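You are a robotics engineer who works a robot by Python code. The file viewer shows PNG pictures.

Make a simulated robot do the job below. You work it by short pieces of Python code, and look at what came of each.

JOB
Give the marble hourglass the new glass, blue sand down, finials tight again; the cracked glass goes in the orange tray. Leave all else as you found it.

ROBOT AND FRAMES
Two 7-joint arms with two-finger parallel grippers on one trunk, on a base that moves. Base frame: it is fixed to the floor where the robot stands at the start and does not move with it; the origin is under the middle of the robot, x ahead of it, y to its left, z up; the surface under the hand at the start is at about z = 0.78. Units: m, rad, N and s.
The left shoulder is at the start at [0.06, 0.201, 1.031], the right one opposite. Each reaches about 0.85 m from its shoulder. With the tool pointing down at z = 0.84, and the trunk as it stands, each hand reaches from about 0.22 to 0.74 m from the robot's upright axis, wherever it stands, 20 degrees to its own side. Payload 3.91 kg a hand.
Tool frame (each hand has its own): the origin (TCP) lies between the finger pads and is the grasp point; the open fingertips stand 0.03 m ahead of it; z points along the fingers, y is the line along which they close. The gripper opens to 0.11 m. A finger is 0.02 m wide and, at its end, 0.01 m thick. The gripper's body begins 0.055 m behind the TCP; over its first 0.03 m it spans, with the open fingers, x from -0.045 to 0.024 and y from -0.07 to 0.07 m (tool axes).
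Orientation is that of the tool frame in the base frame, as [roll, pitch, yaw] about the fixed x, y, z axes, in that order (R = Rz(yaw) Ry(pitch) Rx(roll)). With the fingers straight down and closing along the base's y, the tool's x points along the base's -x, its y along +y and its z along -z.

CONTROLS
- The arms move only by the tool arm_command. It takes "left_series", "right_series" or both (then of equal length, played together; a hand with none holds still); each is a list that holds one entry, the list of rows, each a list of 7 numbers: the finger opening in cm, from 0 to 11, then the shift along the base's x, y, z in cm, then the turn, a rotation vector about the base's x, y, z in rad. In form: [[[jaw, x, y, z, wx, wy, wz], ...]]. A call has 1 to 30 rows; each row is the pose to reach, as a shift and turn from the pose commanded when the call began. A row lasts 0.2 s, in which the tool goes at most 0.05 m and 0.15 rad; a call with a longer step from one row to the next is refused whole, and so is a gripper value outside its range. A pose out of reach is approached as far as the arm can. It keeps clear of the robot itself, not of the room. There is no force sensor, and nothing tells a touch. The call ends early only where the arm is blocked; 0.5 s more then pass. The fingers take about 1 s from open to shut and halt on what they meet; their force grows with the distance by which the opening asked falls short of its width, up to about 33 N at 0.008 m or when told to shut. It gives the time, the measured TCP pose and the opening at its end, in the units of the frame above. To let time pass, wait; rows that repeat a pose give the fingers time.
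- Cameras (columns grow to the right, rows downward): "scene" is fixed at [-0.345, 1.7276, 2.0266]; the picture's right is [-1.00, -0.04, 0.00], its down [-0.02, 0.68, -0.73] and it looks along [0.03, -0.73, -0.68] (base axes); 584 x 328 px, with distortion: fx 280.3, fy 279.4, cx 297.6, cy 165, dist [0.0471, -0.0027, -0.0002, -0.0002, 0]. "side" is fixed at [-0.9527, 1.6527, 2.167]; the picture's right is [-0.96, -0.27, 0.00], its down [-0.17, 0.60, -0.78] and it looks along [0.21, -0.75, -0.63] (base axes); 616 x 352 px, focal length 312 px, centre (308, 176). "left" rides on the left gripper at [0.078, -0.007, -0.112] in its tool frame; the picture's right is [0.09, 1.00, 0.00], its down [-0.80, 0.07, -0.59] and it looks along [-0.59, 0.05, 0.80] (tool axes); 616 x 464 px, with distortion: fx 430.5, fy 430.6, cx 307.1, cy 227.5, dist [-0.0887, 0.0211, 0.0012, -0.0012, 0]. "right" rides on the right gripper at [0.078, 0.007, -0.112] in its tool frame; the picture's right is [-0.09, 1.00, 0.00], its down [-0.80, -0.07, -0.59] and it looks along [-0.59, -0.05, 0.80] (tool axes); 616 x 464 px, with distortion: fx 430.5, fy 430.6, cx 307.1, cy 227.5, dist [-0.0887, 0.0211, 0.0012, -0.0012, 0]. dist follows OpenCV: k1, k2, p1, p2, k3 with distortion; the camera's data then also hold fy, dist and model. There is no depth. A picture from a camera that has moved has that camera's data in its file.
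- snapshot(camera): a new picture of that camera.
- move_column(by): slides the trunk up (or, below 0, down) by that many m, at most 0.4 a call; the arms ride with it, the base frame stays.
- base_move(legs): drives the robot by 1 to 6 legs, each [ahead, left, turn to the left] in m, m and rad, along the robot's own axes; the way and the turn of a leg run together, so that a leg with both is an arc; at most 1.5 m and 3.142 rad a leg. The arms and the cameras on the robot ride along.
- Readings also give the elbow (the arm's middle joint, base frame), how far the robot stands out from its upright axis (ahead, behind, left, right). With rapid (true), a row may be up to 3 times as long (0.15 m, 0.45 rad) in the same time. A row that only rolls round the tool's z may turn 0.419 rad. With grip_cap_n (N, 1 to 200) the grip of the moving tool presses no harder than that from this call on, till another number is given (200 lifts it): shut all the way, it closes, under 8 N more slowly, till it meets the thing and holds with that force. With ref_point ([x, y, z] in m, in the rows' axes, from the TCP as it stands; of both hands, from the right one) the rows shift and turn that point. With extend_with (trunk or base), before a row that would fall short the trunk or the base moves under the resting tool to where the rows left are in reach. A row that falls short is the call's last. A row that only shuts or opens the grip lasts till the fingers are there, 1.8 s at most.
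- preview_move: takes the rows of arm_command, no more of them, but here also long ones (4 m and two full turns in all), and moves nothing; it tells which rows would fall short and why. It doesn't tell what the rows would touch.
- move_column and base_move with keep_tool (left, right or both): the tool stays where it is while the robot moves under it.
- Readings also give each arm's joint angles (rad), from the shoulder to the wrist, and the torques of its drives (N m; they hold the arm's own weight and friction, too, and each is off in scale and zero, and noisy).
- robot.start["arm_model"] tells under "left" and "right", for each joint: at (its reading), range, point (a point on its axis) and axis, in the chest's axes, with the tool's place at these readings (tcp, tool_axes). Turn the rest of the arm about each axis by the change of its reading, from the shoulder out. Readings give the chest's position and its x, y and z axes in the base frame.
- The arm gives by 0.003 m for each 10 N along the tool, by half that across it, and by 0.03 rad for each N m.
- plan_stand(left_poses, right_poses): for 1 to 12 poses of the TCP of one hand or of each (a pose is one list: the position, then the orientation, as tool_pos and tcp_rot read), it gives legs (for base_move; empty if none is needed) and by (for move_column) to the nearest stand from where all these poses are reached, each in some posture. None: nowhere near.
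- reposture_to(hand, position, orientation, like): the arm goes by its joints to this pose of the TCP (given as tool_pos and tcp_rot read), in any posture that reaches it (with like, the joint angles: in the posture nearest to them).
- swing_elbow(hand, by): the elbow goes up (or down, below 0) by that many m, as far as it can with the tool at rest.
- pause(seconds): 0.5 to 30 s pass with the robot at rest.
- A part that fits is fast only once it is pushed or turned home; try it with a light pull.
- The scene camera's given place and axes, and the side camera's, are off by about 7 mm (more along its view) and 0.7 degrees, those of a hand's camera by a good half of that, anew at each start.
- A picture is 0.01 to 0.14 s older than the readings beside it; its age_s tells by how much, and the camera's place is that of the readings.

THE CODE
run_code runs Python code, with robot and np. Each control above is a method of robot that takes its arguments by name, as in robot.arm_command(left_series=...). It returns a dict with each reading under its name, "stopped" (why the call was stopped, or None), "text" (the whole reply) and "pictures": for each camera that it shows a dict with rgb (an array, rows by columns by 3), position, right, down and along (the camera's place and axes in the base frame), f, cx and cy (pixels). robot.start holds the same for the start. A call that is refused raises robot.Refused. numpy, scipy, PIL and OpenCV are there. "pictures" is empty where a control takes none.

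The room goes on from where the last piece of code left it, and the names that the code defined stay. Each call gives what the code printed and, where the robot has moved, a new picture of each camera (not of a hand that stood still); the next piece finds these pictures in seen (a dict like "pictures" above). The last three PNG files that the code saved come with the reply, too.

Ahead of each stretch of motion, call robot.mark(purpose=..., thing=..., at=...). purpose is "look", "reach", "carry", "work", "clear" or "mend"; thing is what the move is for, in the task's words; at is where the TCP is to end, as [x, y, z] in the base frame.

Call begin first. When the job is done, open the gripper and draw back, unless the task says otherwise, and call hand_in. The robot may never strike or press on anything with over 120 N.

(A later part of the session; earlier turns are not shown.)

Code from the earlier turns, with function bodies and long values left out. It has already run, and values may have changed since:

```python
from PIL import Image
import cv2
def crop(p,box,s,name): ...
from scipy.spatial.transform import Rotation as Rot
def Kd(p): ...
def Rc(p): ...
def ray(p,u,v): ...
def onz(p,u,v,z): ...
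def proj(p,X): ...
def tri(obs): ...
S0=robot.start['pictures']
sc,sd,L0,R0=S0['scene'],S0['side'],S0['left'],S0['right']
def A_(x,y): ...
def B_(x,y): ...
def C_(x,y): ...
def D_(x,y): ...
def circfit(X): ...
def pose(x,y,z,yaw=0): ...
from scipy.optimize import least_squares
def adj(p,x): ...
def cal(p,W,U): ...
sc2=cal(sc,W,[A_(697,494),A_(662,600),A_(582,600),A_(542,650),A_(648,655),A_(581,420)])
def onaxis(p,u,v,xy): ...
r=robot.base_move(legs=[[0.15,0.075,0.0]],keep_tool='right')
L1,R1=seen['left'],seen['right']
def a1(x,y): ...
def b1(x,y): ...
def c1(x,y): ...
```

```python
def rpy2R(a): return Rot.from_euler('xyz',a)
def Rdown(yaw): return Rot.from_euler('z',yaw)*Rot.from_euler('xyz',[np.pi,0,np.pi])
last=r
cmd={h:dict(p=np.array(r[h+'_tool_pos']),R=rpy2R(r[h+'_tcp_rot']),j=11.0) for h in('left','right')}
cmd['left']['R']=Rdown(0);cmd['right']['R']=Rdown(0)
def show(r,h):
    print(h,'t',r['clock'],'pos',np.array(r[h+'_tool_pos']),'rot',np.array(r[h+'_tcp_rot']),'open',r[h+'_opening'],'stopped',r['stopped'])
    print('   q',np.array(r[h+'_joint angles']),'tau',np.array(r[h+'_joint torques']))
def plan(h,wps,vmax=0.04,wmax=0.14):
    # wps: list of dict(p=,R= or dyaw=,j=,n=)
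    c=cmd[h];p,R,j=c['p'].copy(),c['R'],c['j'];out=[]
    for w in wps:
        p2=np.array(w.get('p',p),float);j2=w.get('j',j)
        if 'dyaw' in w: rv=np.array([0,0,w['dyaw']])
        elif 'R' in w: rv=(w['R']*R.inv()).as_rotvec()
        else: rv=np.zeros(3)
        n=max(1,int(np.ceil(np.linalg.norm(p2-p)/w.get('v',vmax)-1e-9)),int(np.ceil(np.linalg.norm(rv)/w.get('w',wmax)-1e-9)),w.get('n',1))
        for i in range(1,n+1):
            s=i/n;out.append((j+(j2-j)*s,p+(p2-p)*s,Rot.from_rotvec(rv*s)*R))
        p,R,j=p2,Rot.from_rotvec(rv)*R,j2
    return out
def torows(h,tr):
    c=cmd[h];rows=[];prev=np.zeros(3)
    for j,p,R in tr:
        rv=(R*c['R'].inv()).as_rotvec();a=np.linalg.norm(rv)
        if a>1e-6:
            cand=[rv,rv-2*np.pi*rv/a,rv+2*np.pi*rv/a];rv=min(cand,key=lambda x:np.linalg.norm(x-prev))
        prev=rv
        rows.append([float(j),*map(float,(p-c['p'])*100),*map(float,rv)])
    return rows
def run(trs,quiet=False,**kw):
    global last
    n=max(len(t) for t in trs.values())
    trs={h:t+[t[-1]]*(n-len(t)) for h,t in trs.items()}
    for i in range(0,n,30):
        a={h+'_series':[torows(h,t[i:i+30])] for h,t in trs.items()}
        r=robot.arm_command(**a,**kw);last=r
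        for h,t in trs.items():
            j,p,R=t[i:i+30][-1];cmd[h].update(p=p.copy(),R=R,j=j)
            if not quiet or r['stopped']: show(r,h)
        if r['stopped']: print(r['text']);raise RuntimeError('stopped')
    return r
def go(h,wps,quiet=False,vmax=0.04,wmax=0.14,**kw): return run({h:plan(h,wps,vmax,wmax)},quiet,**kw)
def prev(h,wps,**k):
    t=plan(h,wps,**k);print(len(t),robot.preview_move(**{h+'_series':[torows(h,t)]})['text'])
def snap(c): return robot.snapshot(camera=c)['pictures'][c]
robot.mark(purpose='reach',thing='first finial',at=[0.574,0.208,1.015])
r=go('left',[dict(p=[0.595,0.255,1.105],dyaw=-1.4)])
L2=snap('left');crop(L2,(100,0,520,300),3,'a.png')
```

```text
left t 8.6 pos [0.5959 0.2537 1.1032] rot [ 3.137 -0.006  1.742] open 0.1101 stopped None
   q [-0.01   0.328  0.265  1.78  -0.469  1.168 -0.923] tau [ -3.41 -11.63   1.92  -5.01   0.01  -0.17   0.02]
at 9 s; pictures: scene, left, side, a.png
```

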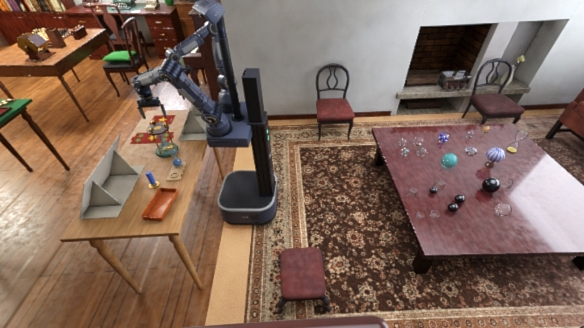

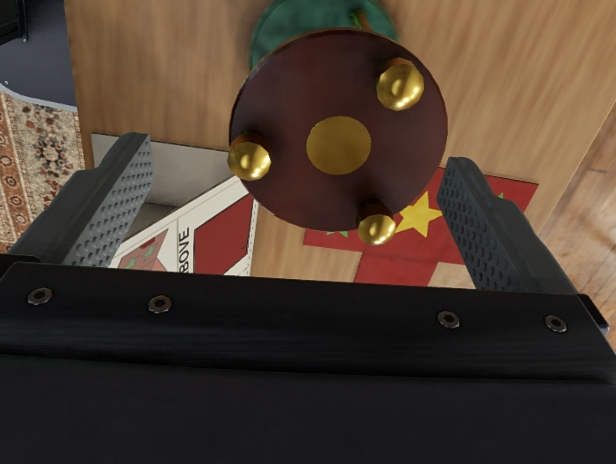

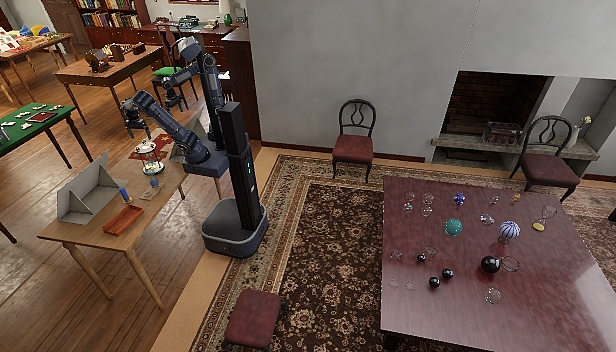

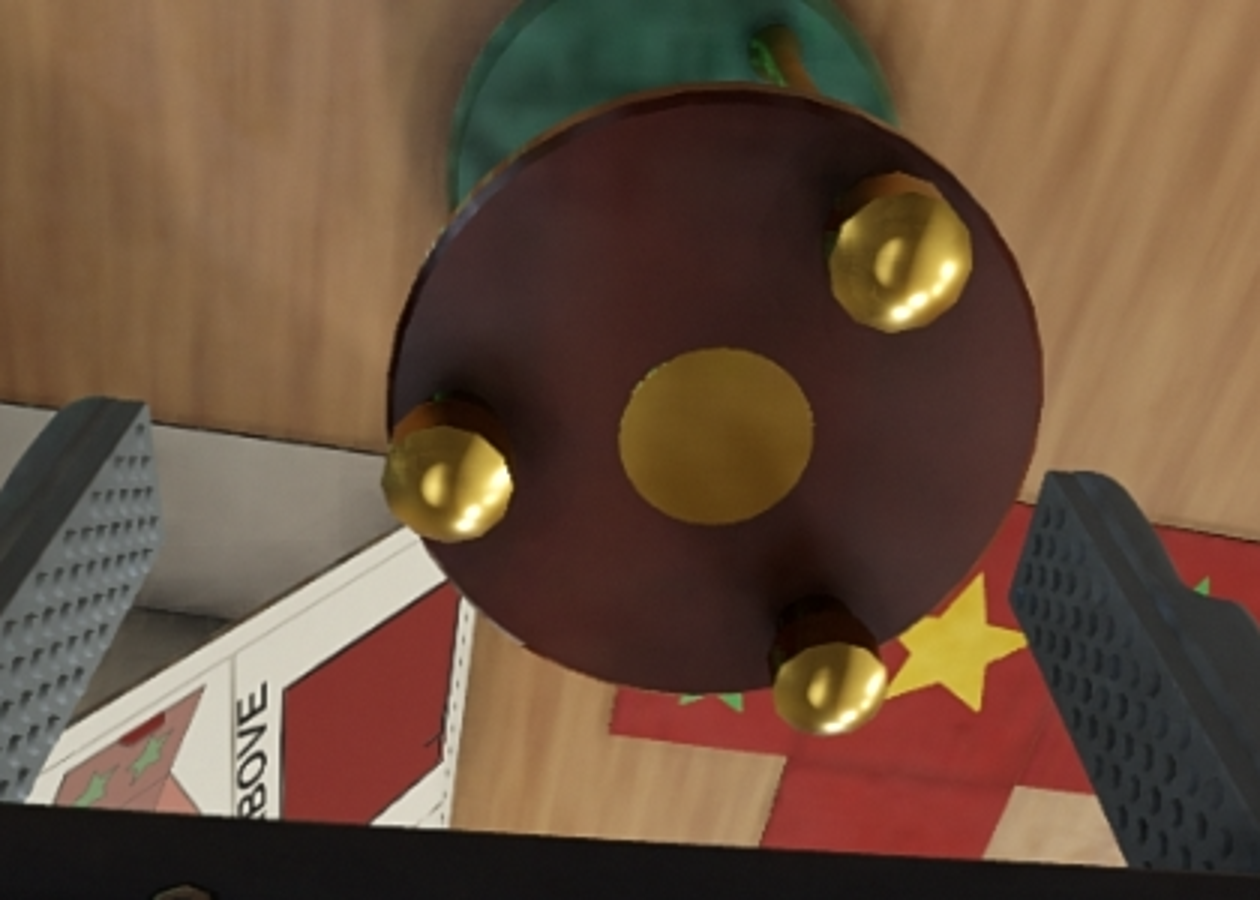

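```python
def bright(p,box,s,name,g=0.6):
    a=(255*(p['rgb']/255.)**g).astype(np.uint8)
    im=Image.fromarray(a).crop(box);im.resize((int(im.width*s),int(im.height*s)),Image.BICUBIC).save(name)
def a2(x,y):return(100+x/3-.5,y/3-.5)
print('f1',tri([(L1,*a1(55,533)),(L2,*a2(448,483))]))
print('f3',tri([(L1,*a1(45,935)),(L2,*a2(830,688))]))
print('foot2',tri([(L1,*a1(728,480)),(L2,*a2(776,50))]))
for z in (0.972,0.978):
    print(z,'inlay',circfit([onz(L2,*a2(*q),z) for q in[(618,440),(645,378),(720,347),(790,372),(813,430),(785,495),(712,524),(645,500)]]))
    print(z,'plate',circfit([onz(L2,*a2(*q),z) for q in[(700,103),(560,140),(450,245),(397,380),(480,612),(580,672),(690,692),(950,592),(1020,490),(1043,370),(1000,228),(830,112)]]))
for z in (1.0,1.005,1.01):
    print(z,[onz(L2,*a2(*q),z) for q in[(448,483),(901,261),(830,688)]],np.linalg.norm(onz(L2,*a2(830,261),z)-onz(L2,*a2(972,261),z)))
bright(L2,(215,115,295,195),10,'a.png');bright(L2,(335,175,415,255),10,'b.png');bright(L1,(0,90,70,160),12,'c.png')
```

```text
f1 (array([0.5723, 0.2162, 1.0043]), [0.0023, 0.0023])
f3 (array([0.6554, 0.1895, 1.0048]), [0.0031, 0.0031])
foot2 (array([0.6335, 0.2776, 0.827 ]), [0.0023, 0.0023])
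0.972 inlay (array([0.6239, 0.2251]), np.float64(0.019968925497918136), np.float64(0.00018811559629066022))
0.972 plate (array([0.6242, 0.2259]), np.float64(0.06589768188898343), np.float64(0.0006091471939888803))
0.978 inlay (array([0.6227, 0.2278]), np.float64(0.019473213652715097), np.float64(0.00018344578421891584))
0.978 plate (array([0.623 , 0.2285]), np.float64(0.06426182714619004), np.float64(0.0005940256252510416))
1.0 [array([0.5729, 0.2164, 1.    ]), array([0.6386, 0.2769, 1.    ]), array([0.6577, 0.1899, 1.    ])] 0.02401697129903078
1.005 [array([0.573 , 0.2191, 1.005 ]), array([0.6371, 0.2782, 1.005 ]), array([0.6557, 0.1932, 1.005 ])] 0.02345503935473896
1.01 [array([0.573 , 0.2218, 1.01  ]), array([0.6356, 0.2795, 1.01  ]), array([0.6538, 0.1965, 1.01  ])] 0.02289310741044728
at 9 s; pictures: a.png, b.png, c.png
```

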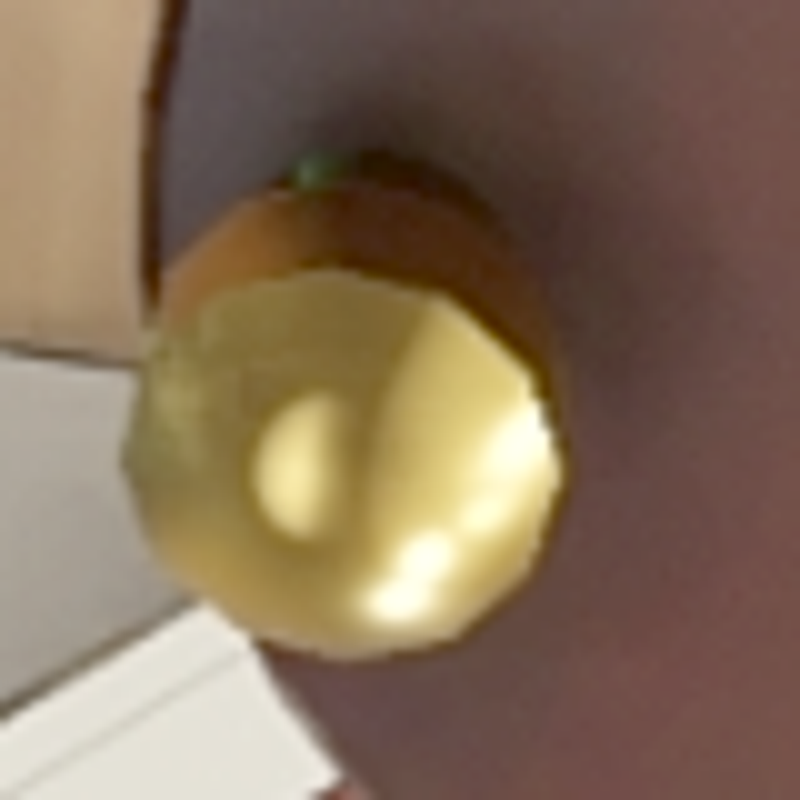

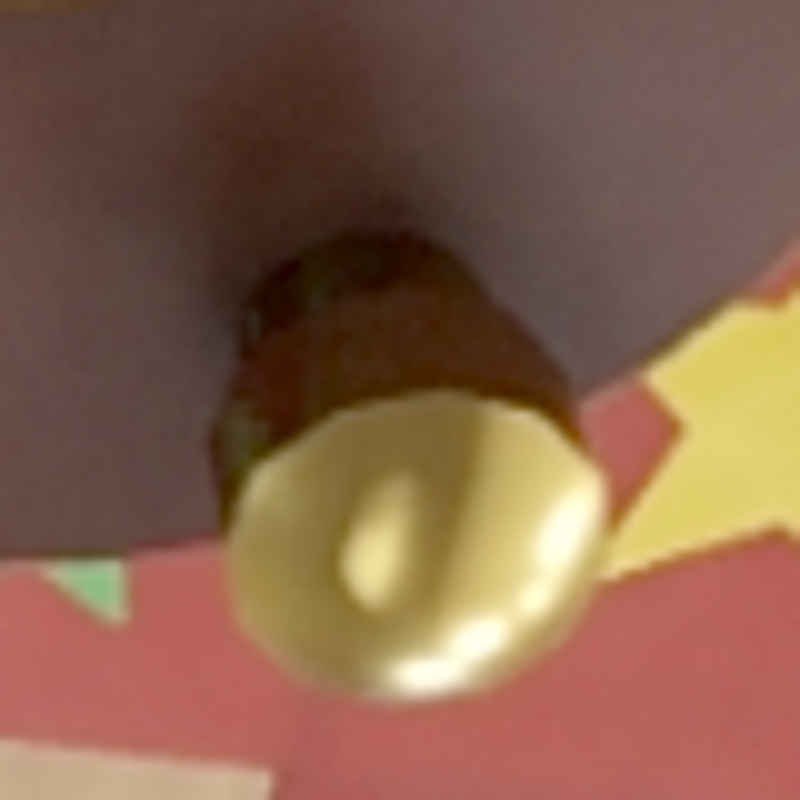

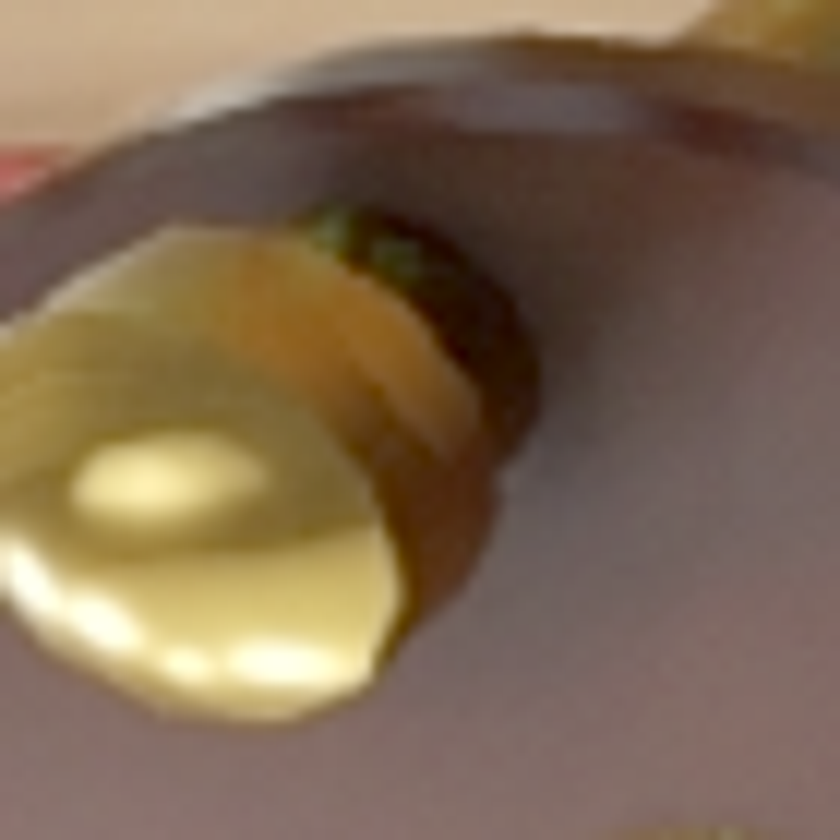

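```python
r=go('left',[dict(p=[0.573,0.217,1.055],dyaw=-1.8,j=4.5)])
L3=snap('left');bright(L3,(180,60,440,290),4,'a.png',0.8)
```

```text
left t 12.2 pos [0.5717 0.216  1.0535] rot [-3.14   0.003 -0.056] open 0.0448 stopped None
   q [ 0.169  0.443  0.572  1.916 -0.656  1.079 -2.44 ] tau [ -3.6  -12.57   2.64  -4.23  -0.14  -0.16  -0.02]
at 12 s; pictures: scene, left, side, a.png
```

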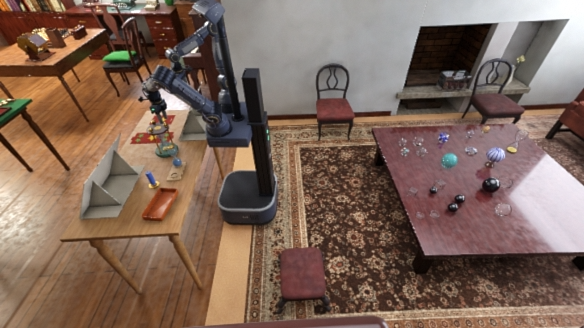

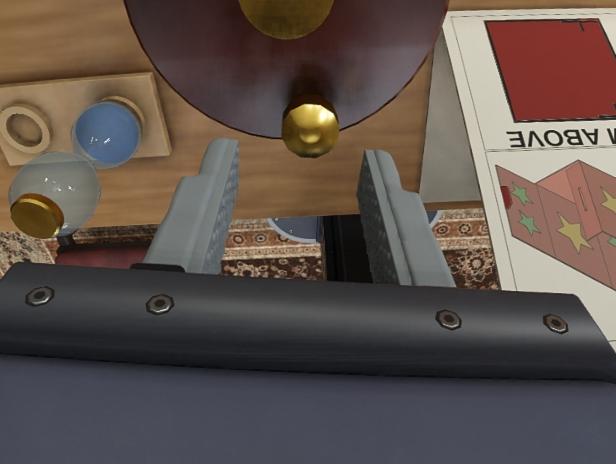

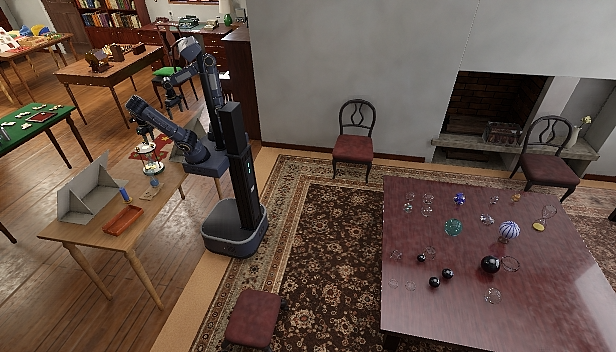

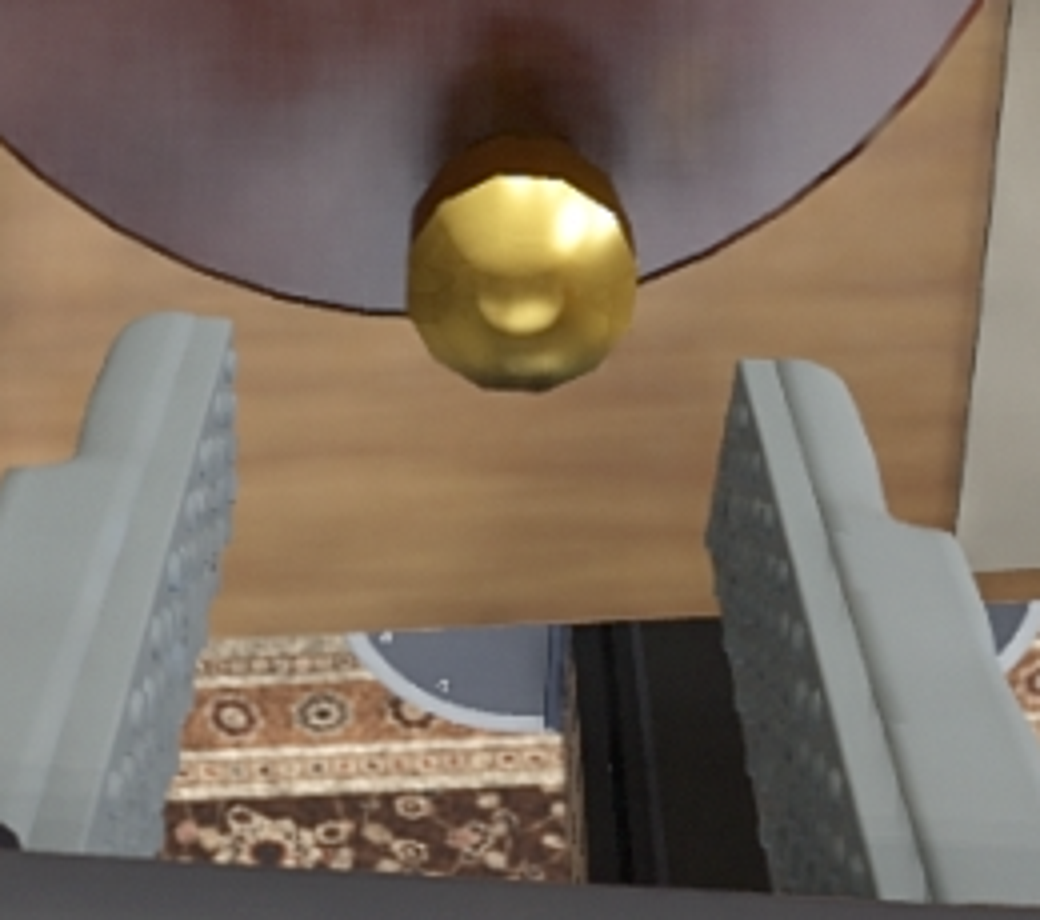

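```python
bright(L3,(0,60,190,250),5,'a.png',0.9);bright(L3,(110,0,460,150),3,'b.png',0.8);bright(L0,(300,110,510,300),5,'c.png',0.9)
Rt=rpy2R(r['left_tcp_rot']).as_matrix()
print(Rt.T@(L3['position']-np.array(r['left_tool_pos'])),Rc(L3)@Rt)
r0=robot.start
for h in('left','right'):
    Rt=rpy2R(r0[h+'_tcp_rot']).as_matrix();print(Rt.T@(S0[h]['position']-np.array(r0[h+'_tool_pos'])),Rc(S0[h])@Rt)
```

```text
[ 0.0779 -0.0073 -0.1106] [[ 0.0885  0.9961  0.0022]
 [-0.8019  0.0726 -0.5931]
 [-0.591   0.0507  0.8052]]
[ 0.0792 -0.0071 -0.1085] [[ 0.0876  0.9961  0.0022]
 [-0.8013  0.0717 -0.5939]
 [-0.5917  0.0503  0.8046]]
[ 0.0789  0.0046 -0.1117] [[-0.0887  0.9961 -0.0011]
 [-0.801  -0.072  -0.5944]
 [-0.5922 -0.0518  0.8041]]
at 12 s; pictures: a.png, b.png, c.png
```

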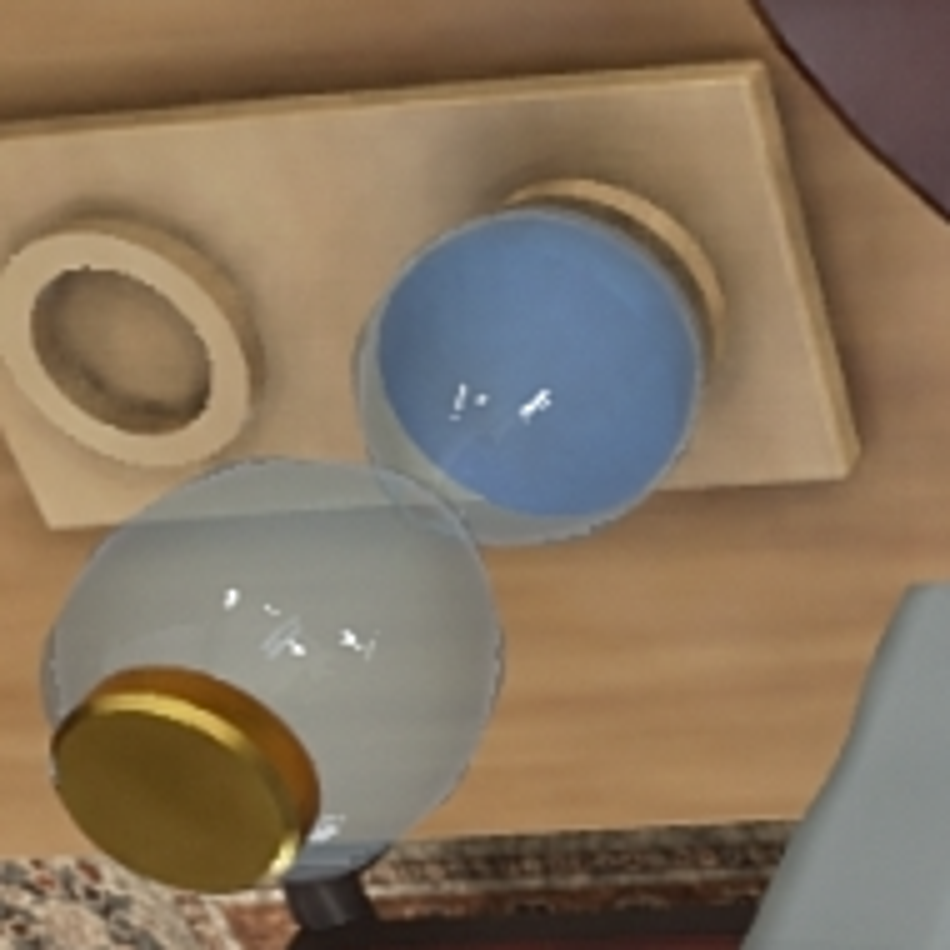

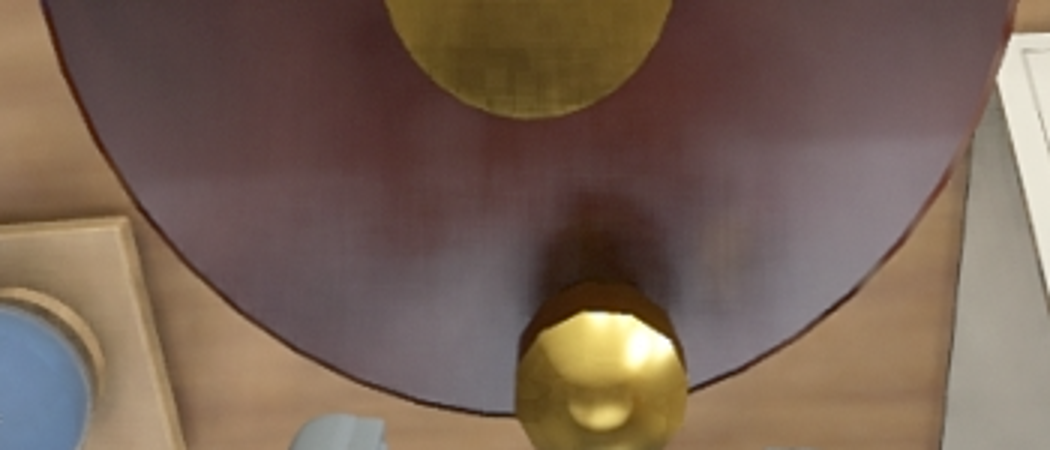

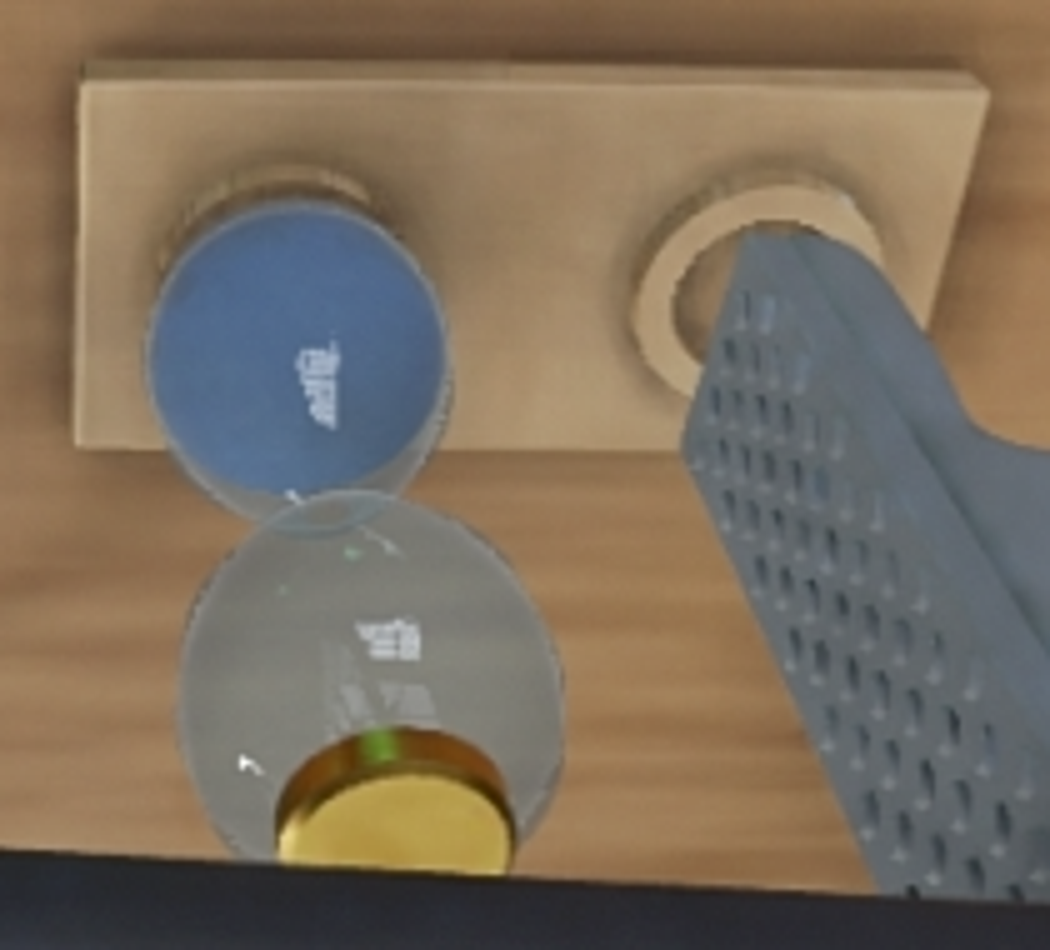

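```python
MNT={'left':(np.array([0.078,-0.007,-0.112]),np.array([[0.088,0.9961,0.0015],[-0.8017,0.0720,-0.5935],[-0.5913,0.0510,0.8049]])),
     'right':(np.array([0.078,0.007,-0.112]),np.array([[-0.088,0.9961,-0.0015],[-0.8017,-0.0720,-0.5935],[-0.5913,-0.0510,0.8049]]))}
def cadj(p,x,y=None):
    # x: mount error in camera axes; y: per-view noise
    R=Rc(p);q=dict(p);dr=R.T@x[:3];dp=R.T@x[3:6]
    if y is not None: dr=dr+y[:3];dp=dp+y[3:]
    M=Rot.from_rotvec(dr).as_matrix()
    for k in('right','down','along'):q[k]=M@p[k]
    q['position']=p['position']+dp;return q
def toolcam(h,p):
    q=dict(p);q['position']=MNT[h][0];q['right'],q['down'],q['along']=MNT[h][1];return q
def a3(x,y):return(x/5-.5,60+y/5-.5)
def b3(x,y):return(110+x/3-.5,y/3-.5)
def f3(x,y):return(180+x/4-.5,60+y/4-.5)
def c0(x,y):return(300+x/5-.5,110+y/5-.5)
V=[L0,L1,L2,L3]
pts={'f1':[(1,a1(55,533)),(2,a2(448,483)),(3,f3(522,283))],
 'f3':[(1,a1(45,935)),(2,a2(830,688))],
 'foot1':[(0,C_(196,335)),(1,a1(471,215))],
 's_nr':[(0,c0(81,82)),(3,a3(846,476))],
 's_nl':[(0,c0(989,91)),(3,a3(52,529))],
 's_fr':[(0,c0(76,446)),(1,c1(72,50)),(3,a3(750,80))],
 'tray':[(0,C_(1172,290)),(1,c1(851,92))]}
circ={'inlay':[(1,a1(*q)) for q in[(315,680),(270,650),(220,640),(175,657),(155,700),(170,750),(212,792)]]+[(2,a2(*q)) for q in[(618,440),(645,378),(720,347),(790,372),(813,430),(785,495),(712,524),(645,500)]]+[(3,b3(*q)) for q in[(386,3),(420,68),(470,107),(530,119),(590,104),(640,62),(672,3)]],
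 'cap':[(0,c0(*q)) for q in[(280,850),(325,790),(400,765),(480,790),(514,850)]]+[(1,c1(*q)) for q in[(100,3),(125,48),(170,66),(215,48),(240,3)]]+[(3,a3(*q)) for q in[(53,760),(100,697),(190,706),(270,765),(303,835),(280,878),(210,891),(110,848)]]}
X0={'f1':[.573,.215,1],'f3':[.657,.19,1],'foot1':[.574,.21,.8],'s_nr':[.45,.34,.785],'s_nl':[.44,.5,.785],'s_fr':[.53,.345,.785],'tray':[.517,.6,.8]}
C0={'inlay':[.622,.225,.975,.019],'cap':[.49,.38,.95,.016]}
tips=[(f3(231,320),f3(740,361),0.0448),(a2(147,402),a2(1047,472),0.1101)]
def unpack(z):
    x=z[:6];Y=z[6:6+6*len(V)].reshape(-1,6);i=6+6*len(V)
    X={k:z[i+3*n:i+3*n+3] for n,k in enumerate(X0)};i+=3*len(X0)
    C={k:z[i+4*n:i+4*n+4] for n,k in enumerate(C0)};return x,Y,X,C,z[-2:]
def res(z):
    x,Y,X,C,t=unpack(z);cams=[cadj(p,x,y) for p,y in zip(V,Y)];o=[x[:3]/0.005,x[3:]/0.003,(Y[:,:3]/0.0015).ravel(),(Y[:,3:]/0.0007).ravel()]
    for k,ob in pts.items():
        for i,uv in ob:o.append((proj(cams[i],X[k])[0]-uv)/0.7)
    for k,ob in circ.items():
        o.append(np.array([(np.linalg.norm(onz(cams[i],*uv,C[k][2])[:2]-C[k][:2])-C[k][3])/0.0004 for i,uv in ob]))
    tc=cadj(toolcam('left',L0),x)
    for a,b,w in tips:
        o.append((proj(tc,[t[0],-w/2,t[1]])[0]-a)/1.0);o.append((proj(tc,[t[0],w/2,t[1]])[0]-b)/1.0)
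    o.append(np.array([(t[0]-0.009)/0.002,(t[1]-0.03)/0.001]))
    return np.concatenate(o)
z0=np.r_[np.zeros(6+6*len(V)),np.ravel(list(X0.values())),np.ravel(list(C0.values())),0.009,0.03]
s=least_squares(res,z0,x_scale=0.001);xL,Y,X,C,t=unpack(s.x)
print('cost',s.cost,len(s.fun),'mount',xL,'tip',t);print(Y);print(X,C);print(s.fun[-10:])
L2c=cadj(L2,xL,Y[2]);print([onz(L2c,*a2(*q),X['f1'][2]) for q in[(448,483),(901,261),(830,688)]])
print(circfit([onz(L2c,*a2(*q),C['inlay'][2]) for q in[(700,103),(560,140),(450,245),(397,380),(480,612),(580,672),(690,692),(950,592),(1020,490),(1043,370),(1000,228),(830,112)]]))
```

```text
cost 27.38991201997408 112 mount [-0.0016  0.007   0.0046  0.002   0.0003  0.0001] tip [0.0101 0.03  ]
[[ 0.0007 -0.0005 -0.     -0.      0.0002 -0.    ]
 [-0.0001  0.0007  0.0012 -0.0001  0.     -0.0003]
 [-0.0008  0.0004 -0.0007 -0.0005 -0.0008  0.    ]
 [ 0.0001 -0.0004 -0.0009  0.0007  0.0006  0.0003]]
{'f1': array([0.5761, 0.213 , 0.9954]), 'f3': array([0.6638, 0.1834, 0.9933]), 'foot1': array([0.575 , 0.2137, 0.801 ]), 's_nr': array([0.4537, 0.3453, 0.784 ]), 's_nl': array([0.4393, 0.5139, 0.7837]), 's_fr': array([0.5323, 0.3514, 0.7842]), 'tray': array([0.5162, 0.6112, 0.8041])} {'inlay': array([0.6273, 0.2245, 0.9725, 0.0197]), 'cap': array([0.4898, 0.3864, 0.9448, 0.0156])}
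[ 2.0403  0.2916 -1.5428 -0.2827 -0.4602 -0.0272  0.8444  0.1631  0.5575
 -0.0009]
[array([0.5761, 0.2131, 0.9954]), array([0.6434, 0.2749, 0.9954]), array([0.663 , 0.1856, 0.9954])]
(array([0.6277, 0.2252]), np.float64(0.06595399124509083), np.float64(0.000543559912818286))
at 12 s; pictures: none, as the robot has not moved
```

```python
F={1:np.array([0.576,0.213]),2:np.array([0.6434,0.2749]),3:np.array([0.6632,0.185])};CEN=np.array([0.6273,0.2245]);ZP=0.9725
def Lc(p): return cadj(p,xL)
r=go('left',[dict(p=[*F[1],1.008],dyaw=-0.4,j=3.8,n=4)])
r=go('left',[dict(j=0)])
L4=snap('left');R4=snap('right')
robot.mark(purpose='work',thing='first finial',at=[*F[1],1.008])
r=go('left',[dict(dyaw=0.8,w=0.2)])
L5=snap('left');R5=snap('right')
def side(ims,name,s=1):
    a=np.concatenate(ims,1);Image.fromarray(a).resize((int(a.shape[1]*s),int(a.shape[0]*s)),Image.BICUBIC).save(name)
side([L4['rgb'][:300,100:520],L5['rgb'][:300,100:520]],'a.png',1.6)
side([R4['rgb'][20:260,440:],R5['rgb'][20:260,440:]],'b.png',3)
```

```text
left t 13.5 pos [0.5763 0.2125 1.0072] rot [-3.142  0.003 -0.462] open 0.0384 stopped None
   q [ 0.213  0.565  0.592  1.953 -0.794  0.991 -2.738] tau [ -3.62 -14.01   3.4   -3.69   0.04  -0.01  -0.07]
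left t 14.2 pos [0.5751 0.2129 1.0074] rot [-3.14   0.001 -0.462] open 0.0236 stopped None
   q [ 0.213  0.56   0.592  1.957 -0.796  0.99  -2.737] tau [ -4.26 -12.64   3.74  -3.51   0.24  -0.18  -0.13]
left t 15.4 pos [0.5738 0.2118 1.0083] rot [-3.139  0.003  0.342] open 0.0236 stopped None
   q [ 0.086  0.527  0.428  1.953 -0.705  0.937 -2.009] tau [ -4.99 -12.55   3.02  -4.11   0.05  -0.8   -0.04]
at 15 s; pictures: scene, left, side, a.png, b.png
```

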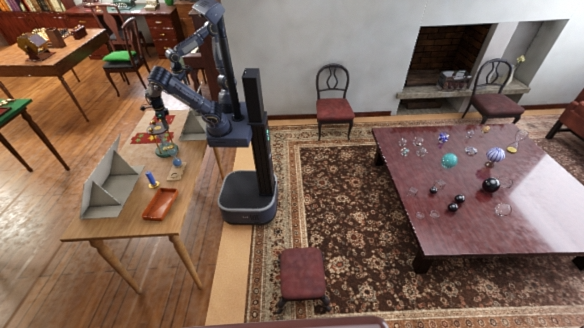

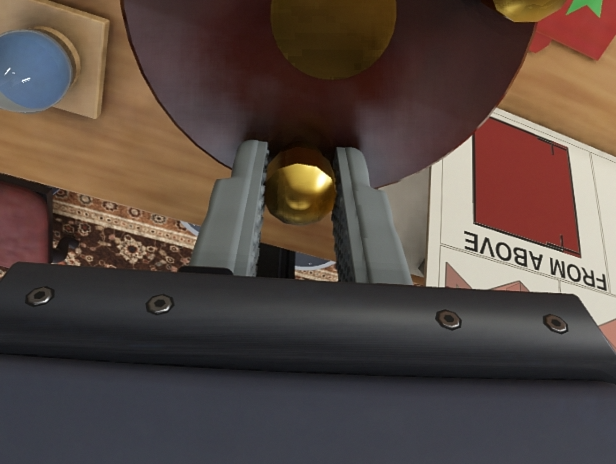

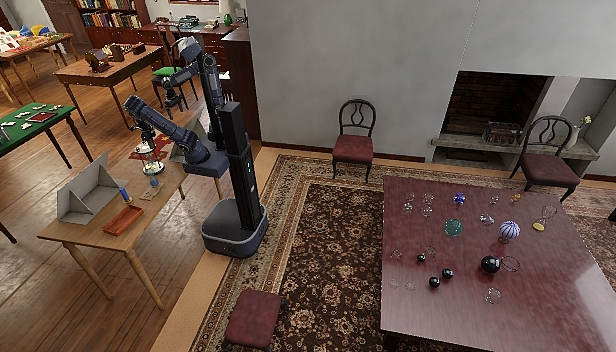

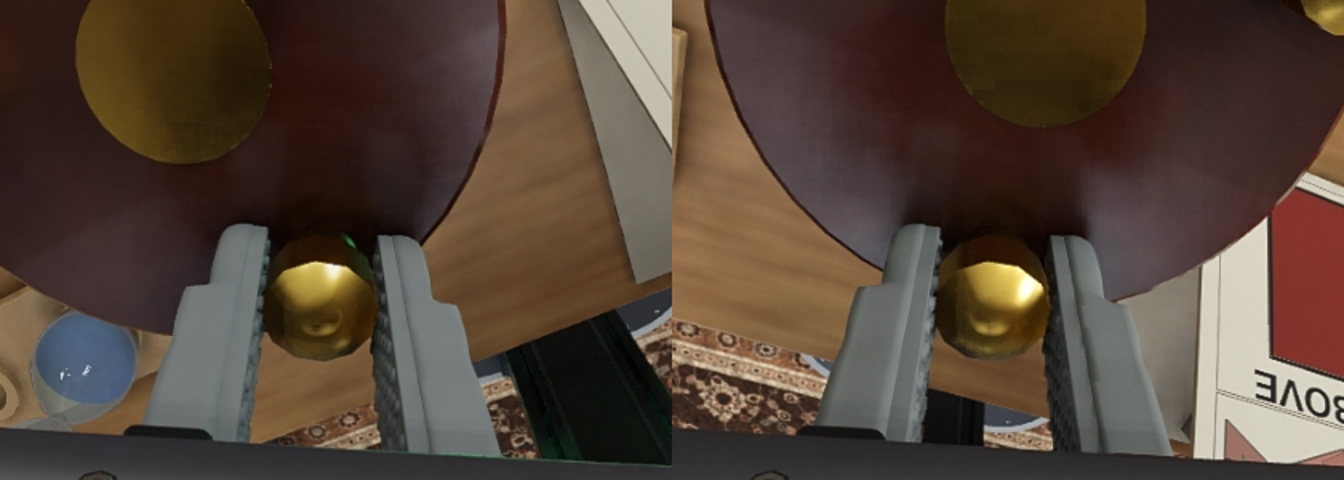

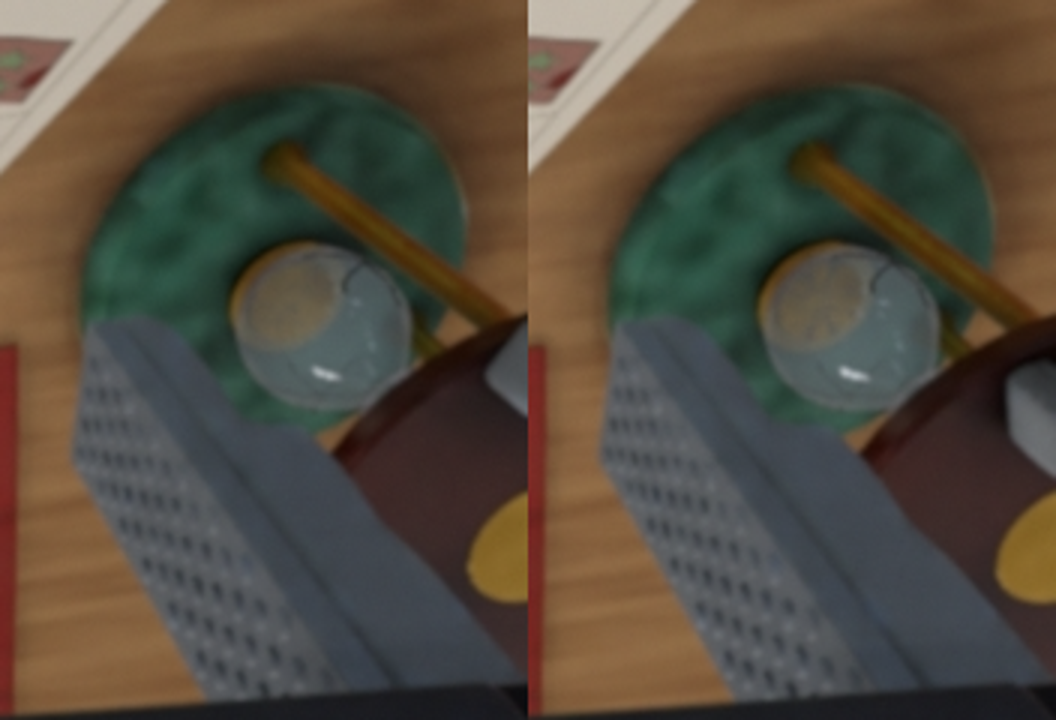

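```python
r=go('left',[dict(p=[0.575,0.2125,1.0085],dyaw=0.14),dict(dyaw=2.2,w=0.38)])
L6=snap('left');R6=snap('right')
side([L5['rgb'][:300,100:520],L6['rgb'][:300,100:520]],'a.png',1.6)
side([R4['rgb'][20:260,440:],R6['rgb'][20:260,440:]],'b.png',3)
```

```text
left t 17.2 pos [0.5756 0.2121 1.0081] rot [3.141 0.005 2.686] open 0.0236 stopped None
   q [-0.323  0.489 -0.086  1.955 -0.422  0.813  0.098] tau [ -4.98 -10.47   2.33  -1.87   0.76   0.34   0.01]
at 17 s; pictures: scene, left, side, a.png, b.png
```

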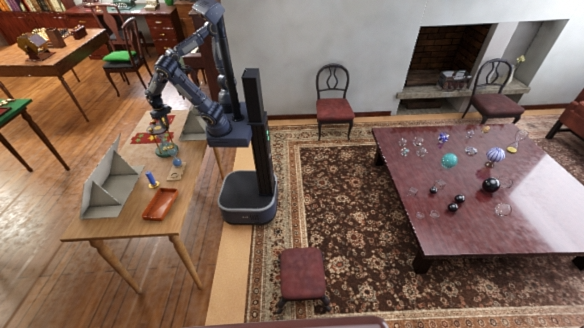

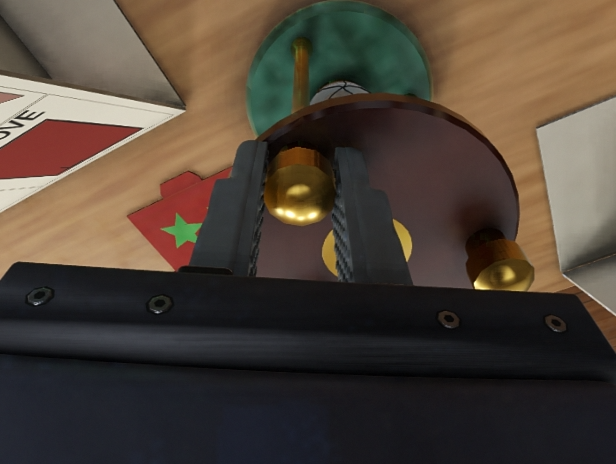

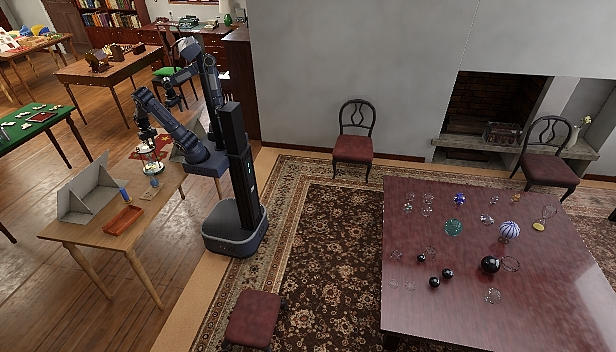

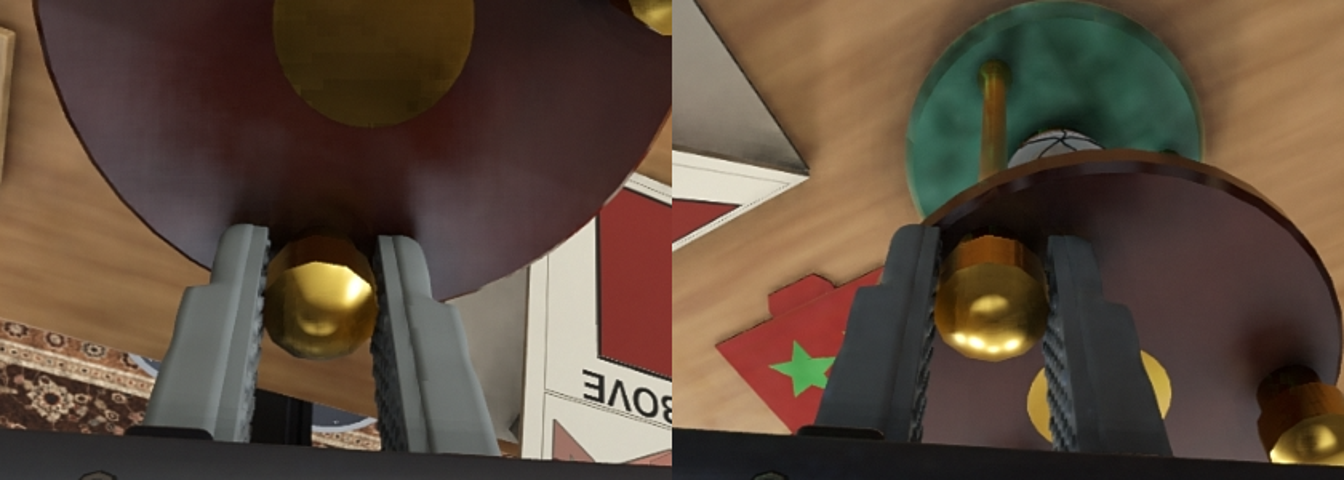

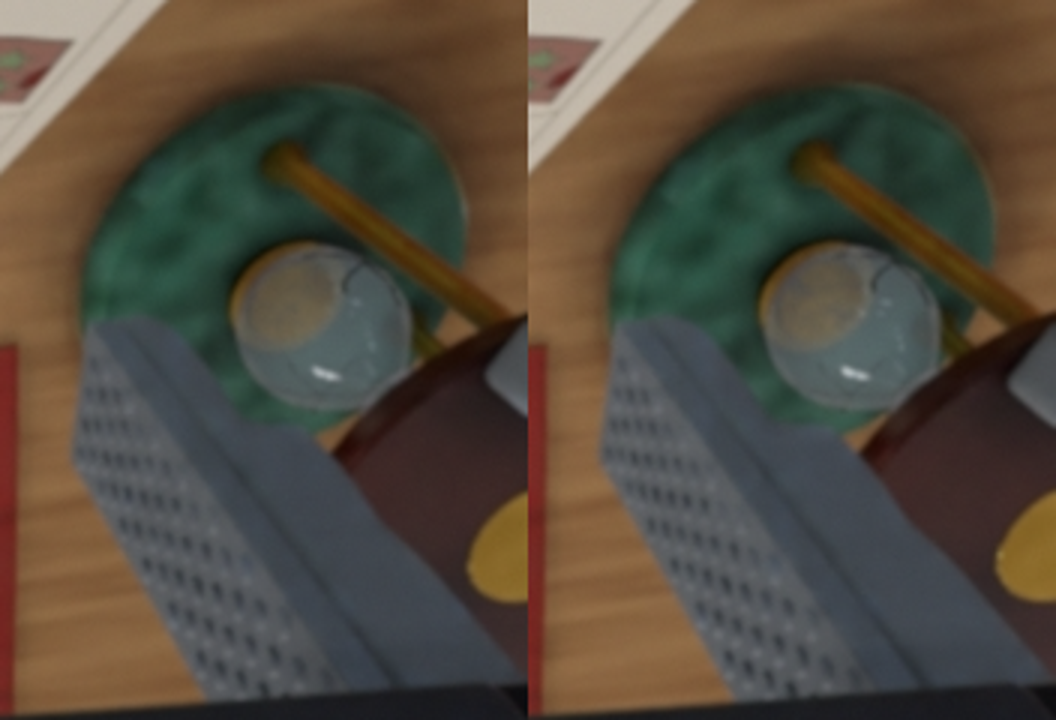

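```python
r=go('left',[dict(p=[0.5755,0.2125,1.010],dyaw=0.14),dict(dyaw=2.9,w=0.38)])
L7=snap('left');R7=snap('right')
r=go('left',[dict(p=[0.5755,0.2125,1.013],n=2)])
L8=snap('left');R8=snap('right')
side([L7['rgb'][:300,100:520],L8['rgb'][:300,100:520]],'a.png',1.6)
side([R4['rgb'][20:260,440:],R7['rgb'][20:260,440:],R8['rgb'][20:260,440:]],'b.png',2.6)
```

```text
left t 19.4 pos [0.5739 0.2106 1.0087] rot [ 3.14   0.002 -0.556] open 0.0236 stopped None
   q [-0.897  0.644 -0.834  1.958  0.164  0.771  2.627] tau [-4.68 -9.61 -1.32 -5.48  0.28 -0.73 -0.01]
left t 20.0 pos [0.5741 0.2106 1.0088] rot [ 3.14   0.004 -0.556] open 0.0236 stopped None
   q [-0.899  0.642 -0.836  1.96   0.164  0.773  2.627] tau [ -4.84 -12.87  -1.55  -6.68  -0.06  -0.08  -0.07]
at 20 s; pictures: scene, left, side, a.png, b.png
```

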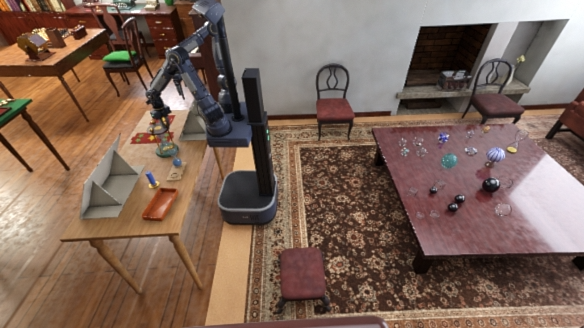

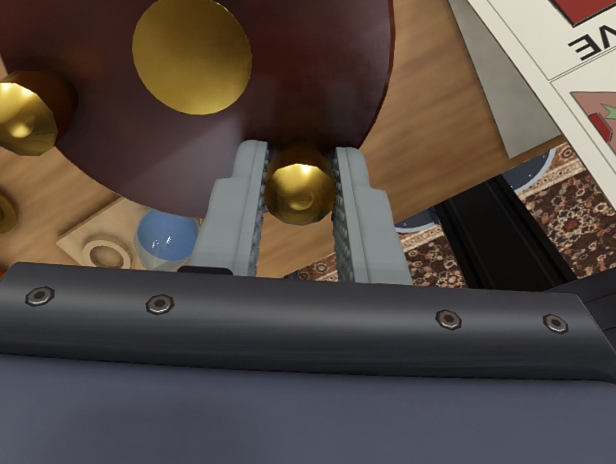

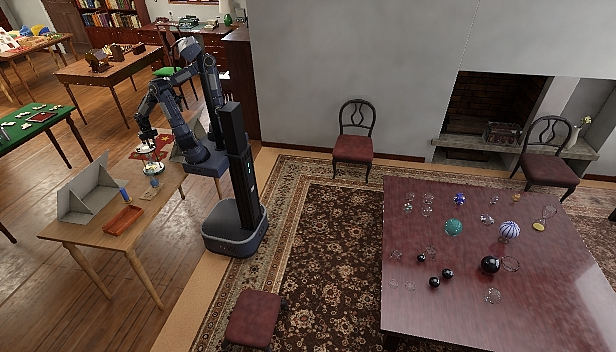

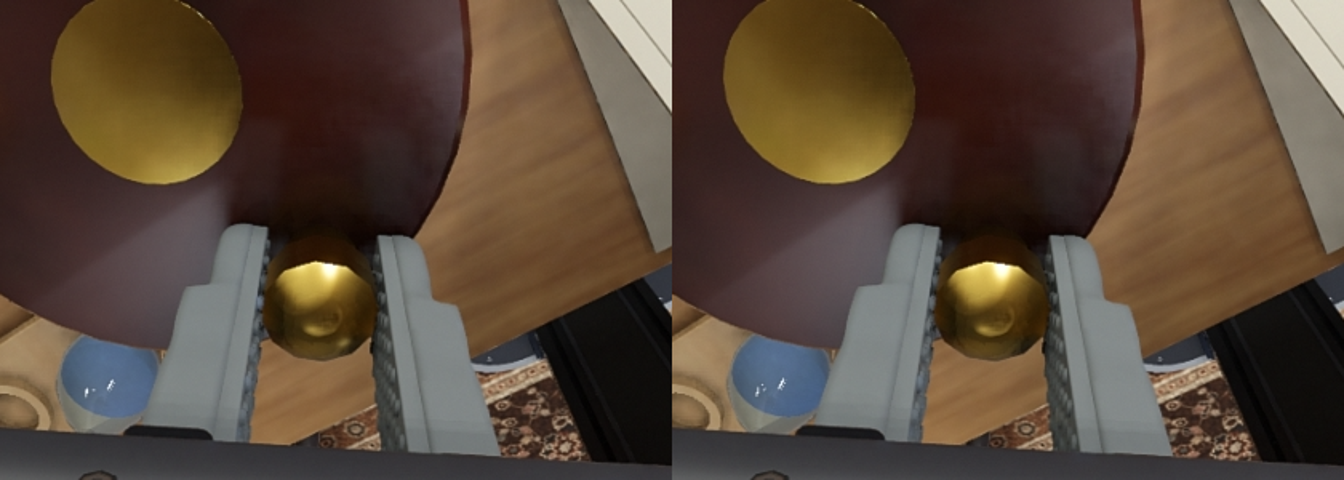

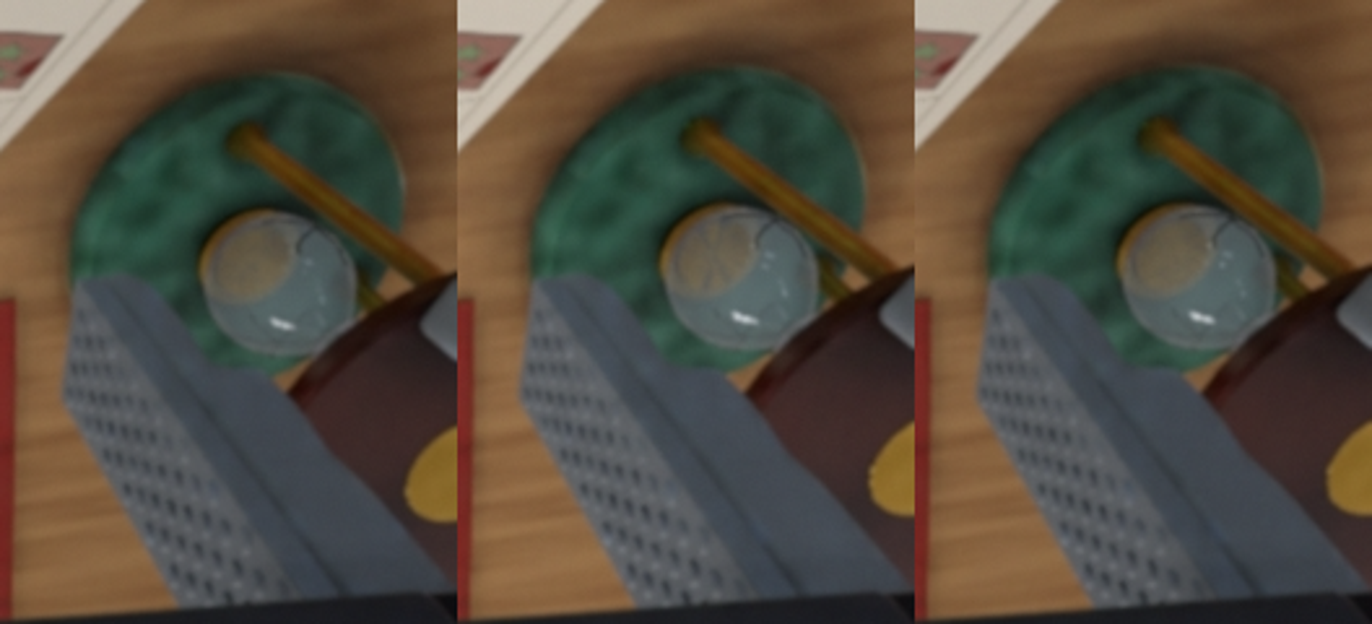

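```python
def goldmask(p):
    hsv=cv2.cvtColor(p['rgb'],cv2.COLOR_RGB2HSV).astype(int)
    return ((hsv[...,0]>=16)&(hsv[...,0]<=32)&(hsv[...,1]>120)&(hsv[...,2]>45)).astype(np.uint8)
def inlay(p,cal=Lc,z=None,guess=None):
    q=cal(p);g=CEN if guess is None else guess
    uv=proj(q,[*g,ZP])[0];m=cv2.morphologyEx(goldmask(p),cv2.MORPH_OPEN,np.ones((3,3),np.uint8))
    n,lab=cv2.connectedComponents(m);l=lab[max(0,int(uv[1])),int(uv[0])]
    c=max(cv2.findContours((lab==l).astype(np.uint8),cv2.RETR_EXTERNAL,cv2.CHAIN_APPROX_NONE)[0],key=len)[:,0]
    c=c[(c[:,1]>1)&(c[:,0]>1)&(c[:,0]<614)]
    Xs=np.array([onz(q,u,v,ZP if z is None else z) for u,v in c[::3]])
    cc,rr,sd_=circfit(Xs)
    for _ in range(3):
        e=np.abs(np.linalg.norm(Xs[:,:2]-cc,axis=1)-rr);cc,rr,sd_=circfit(Xs[e<=np.percentile(e,75)])
    return cc,round(rr,5),round(sd_,5)
def toolpos(p,h='left'):
    Rt=Rc(p).T@MNT[h][1];return p['position']-Rt@MNT[h][0]
for n,p in dict(L2=L2,L3=L3,L4=L4,L5=L5,L7=L7,L8=L8).items():print(n,inlay(p),toolpos(p))
def fin_tool(p,u,v,h='left'):
    return cadj(toolcam(h,p),xL)
tc=cadj(toolcam('left',L0),xL)
o,d=ray(tc,300,193.5);print('finial in tool at x=0',o+d*(-o[0]/d[0]))
print('f2',onz(Lc(L8),16,121,0.9954))
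```

```text
L2 (array([0.628 , 0.2256]), np.float64(0.0194), np.float64(0.00014)) [0.5956 0.2563 1.1016]
L3 (array([0.6269, 0.2238]), np.float64(0.01971), np.float64(8e-05)) [0.5716 0.2163 1.0521]
L4 (array([0.6263, 0.225 ]), np.float64(0.01901), np.float64(0.00088)) [0.5743 0.2128 1.0066]
L5 (array([0.6271, 0.225 ]), np.float64(0.01961), np.float64(0.00011)) [0.5748 0.2132 1.0066]
L7 (array([0.6243, 0.2252]), np.float64(0.01978), np.float64(0.0001)) [0.573  0.2111 1.0079]
L8 (array([0.6244, 0.225 ]), np.float64(0.01983), np.float64(9e-05)) [0.5732 0.2111 1.008 ]
finial in tool at x=0 [0.     0.0003 0.0129]
f2 [0.638  0.2772 0.9954]
at 20 s; pictures: none, as the robot has not moved
```

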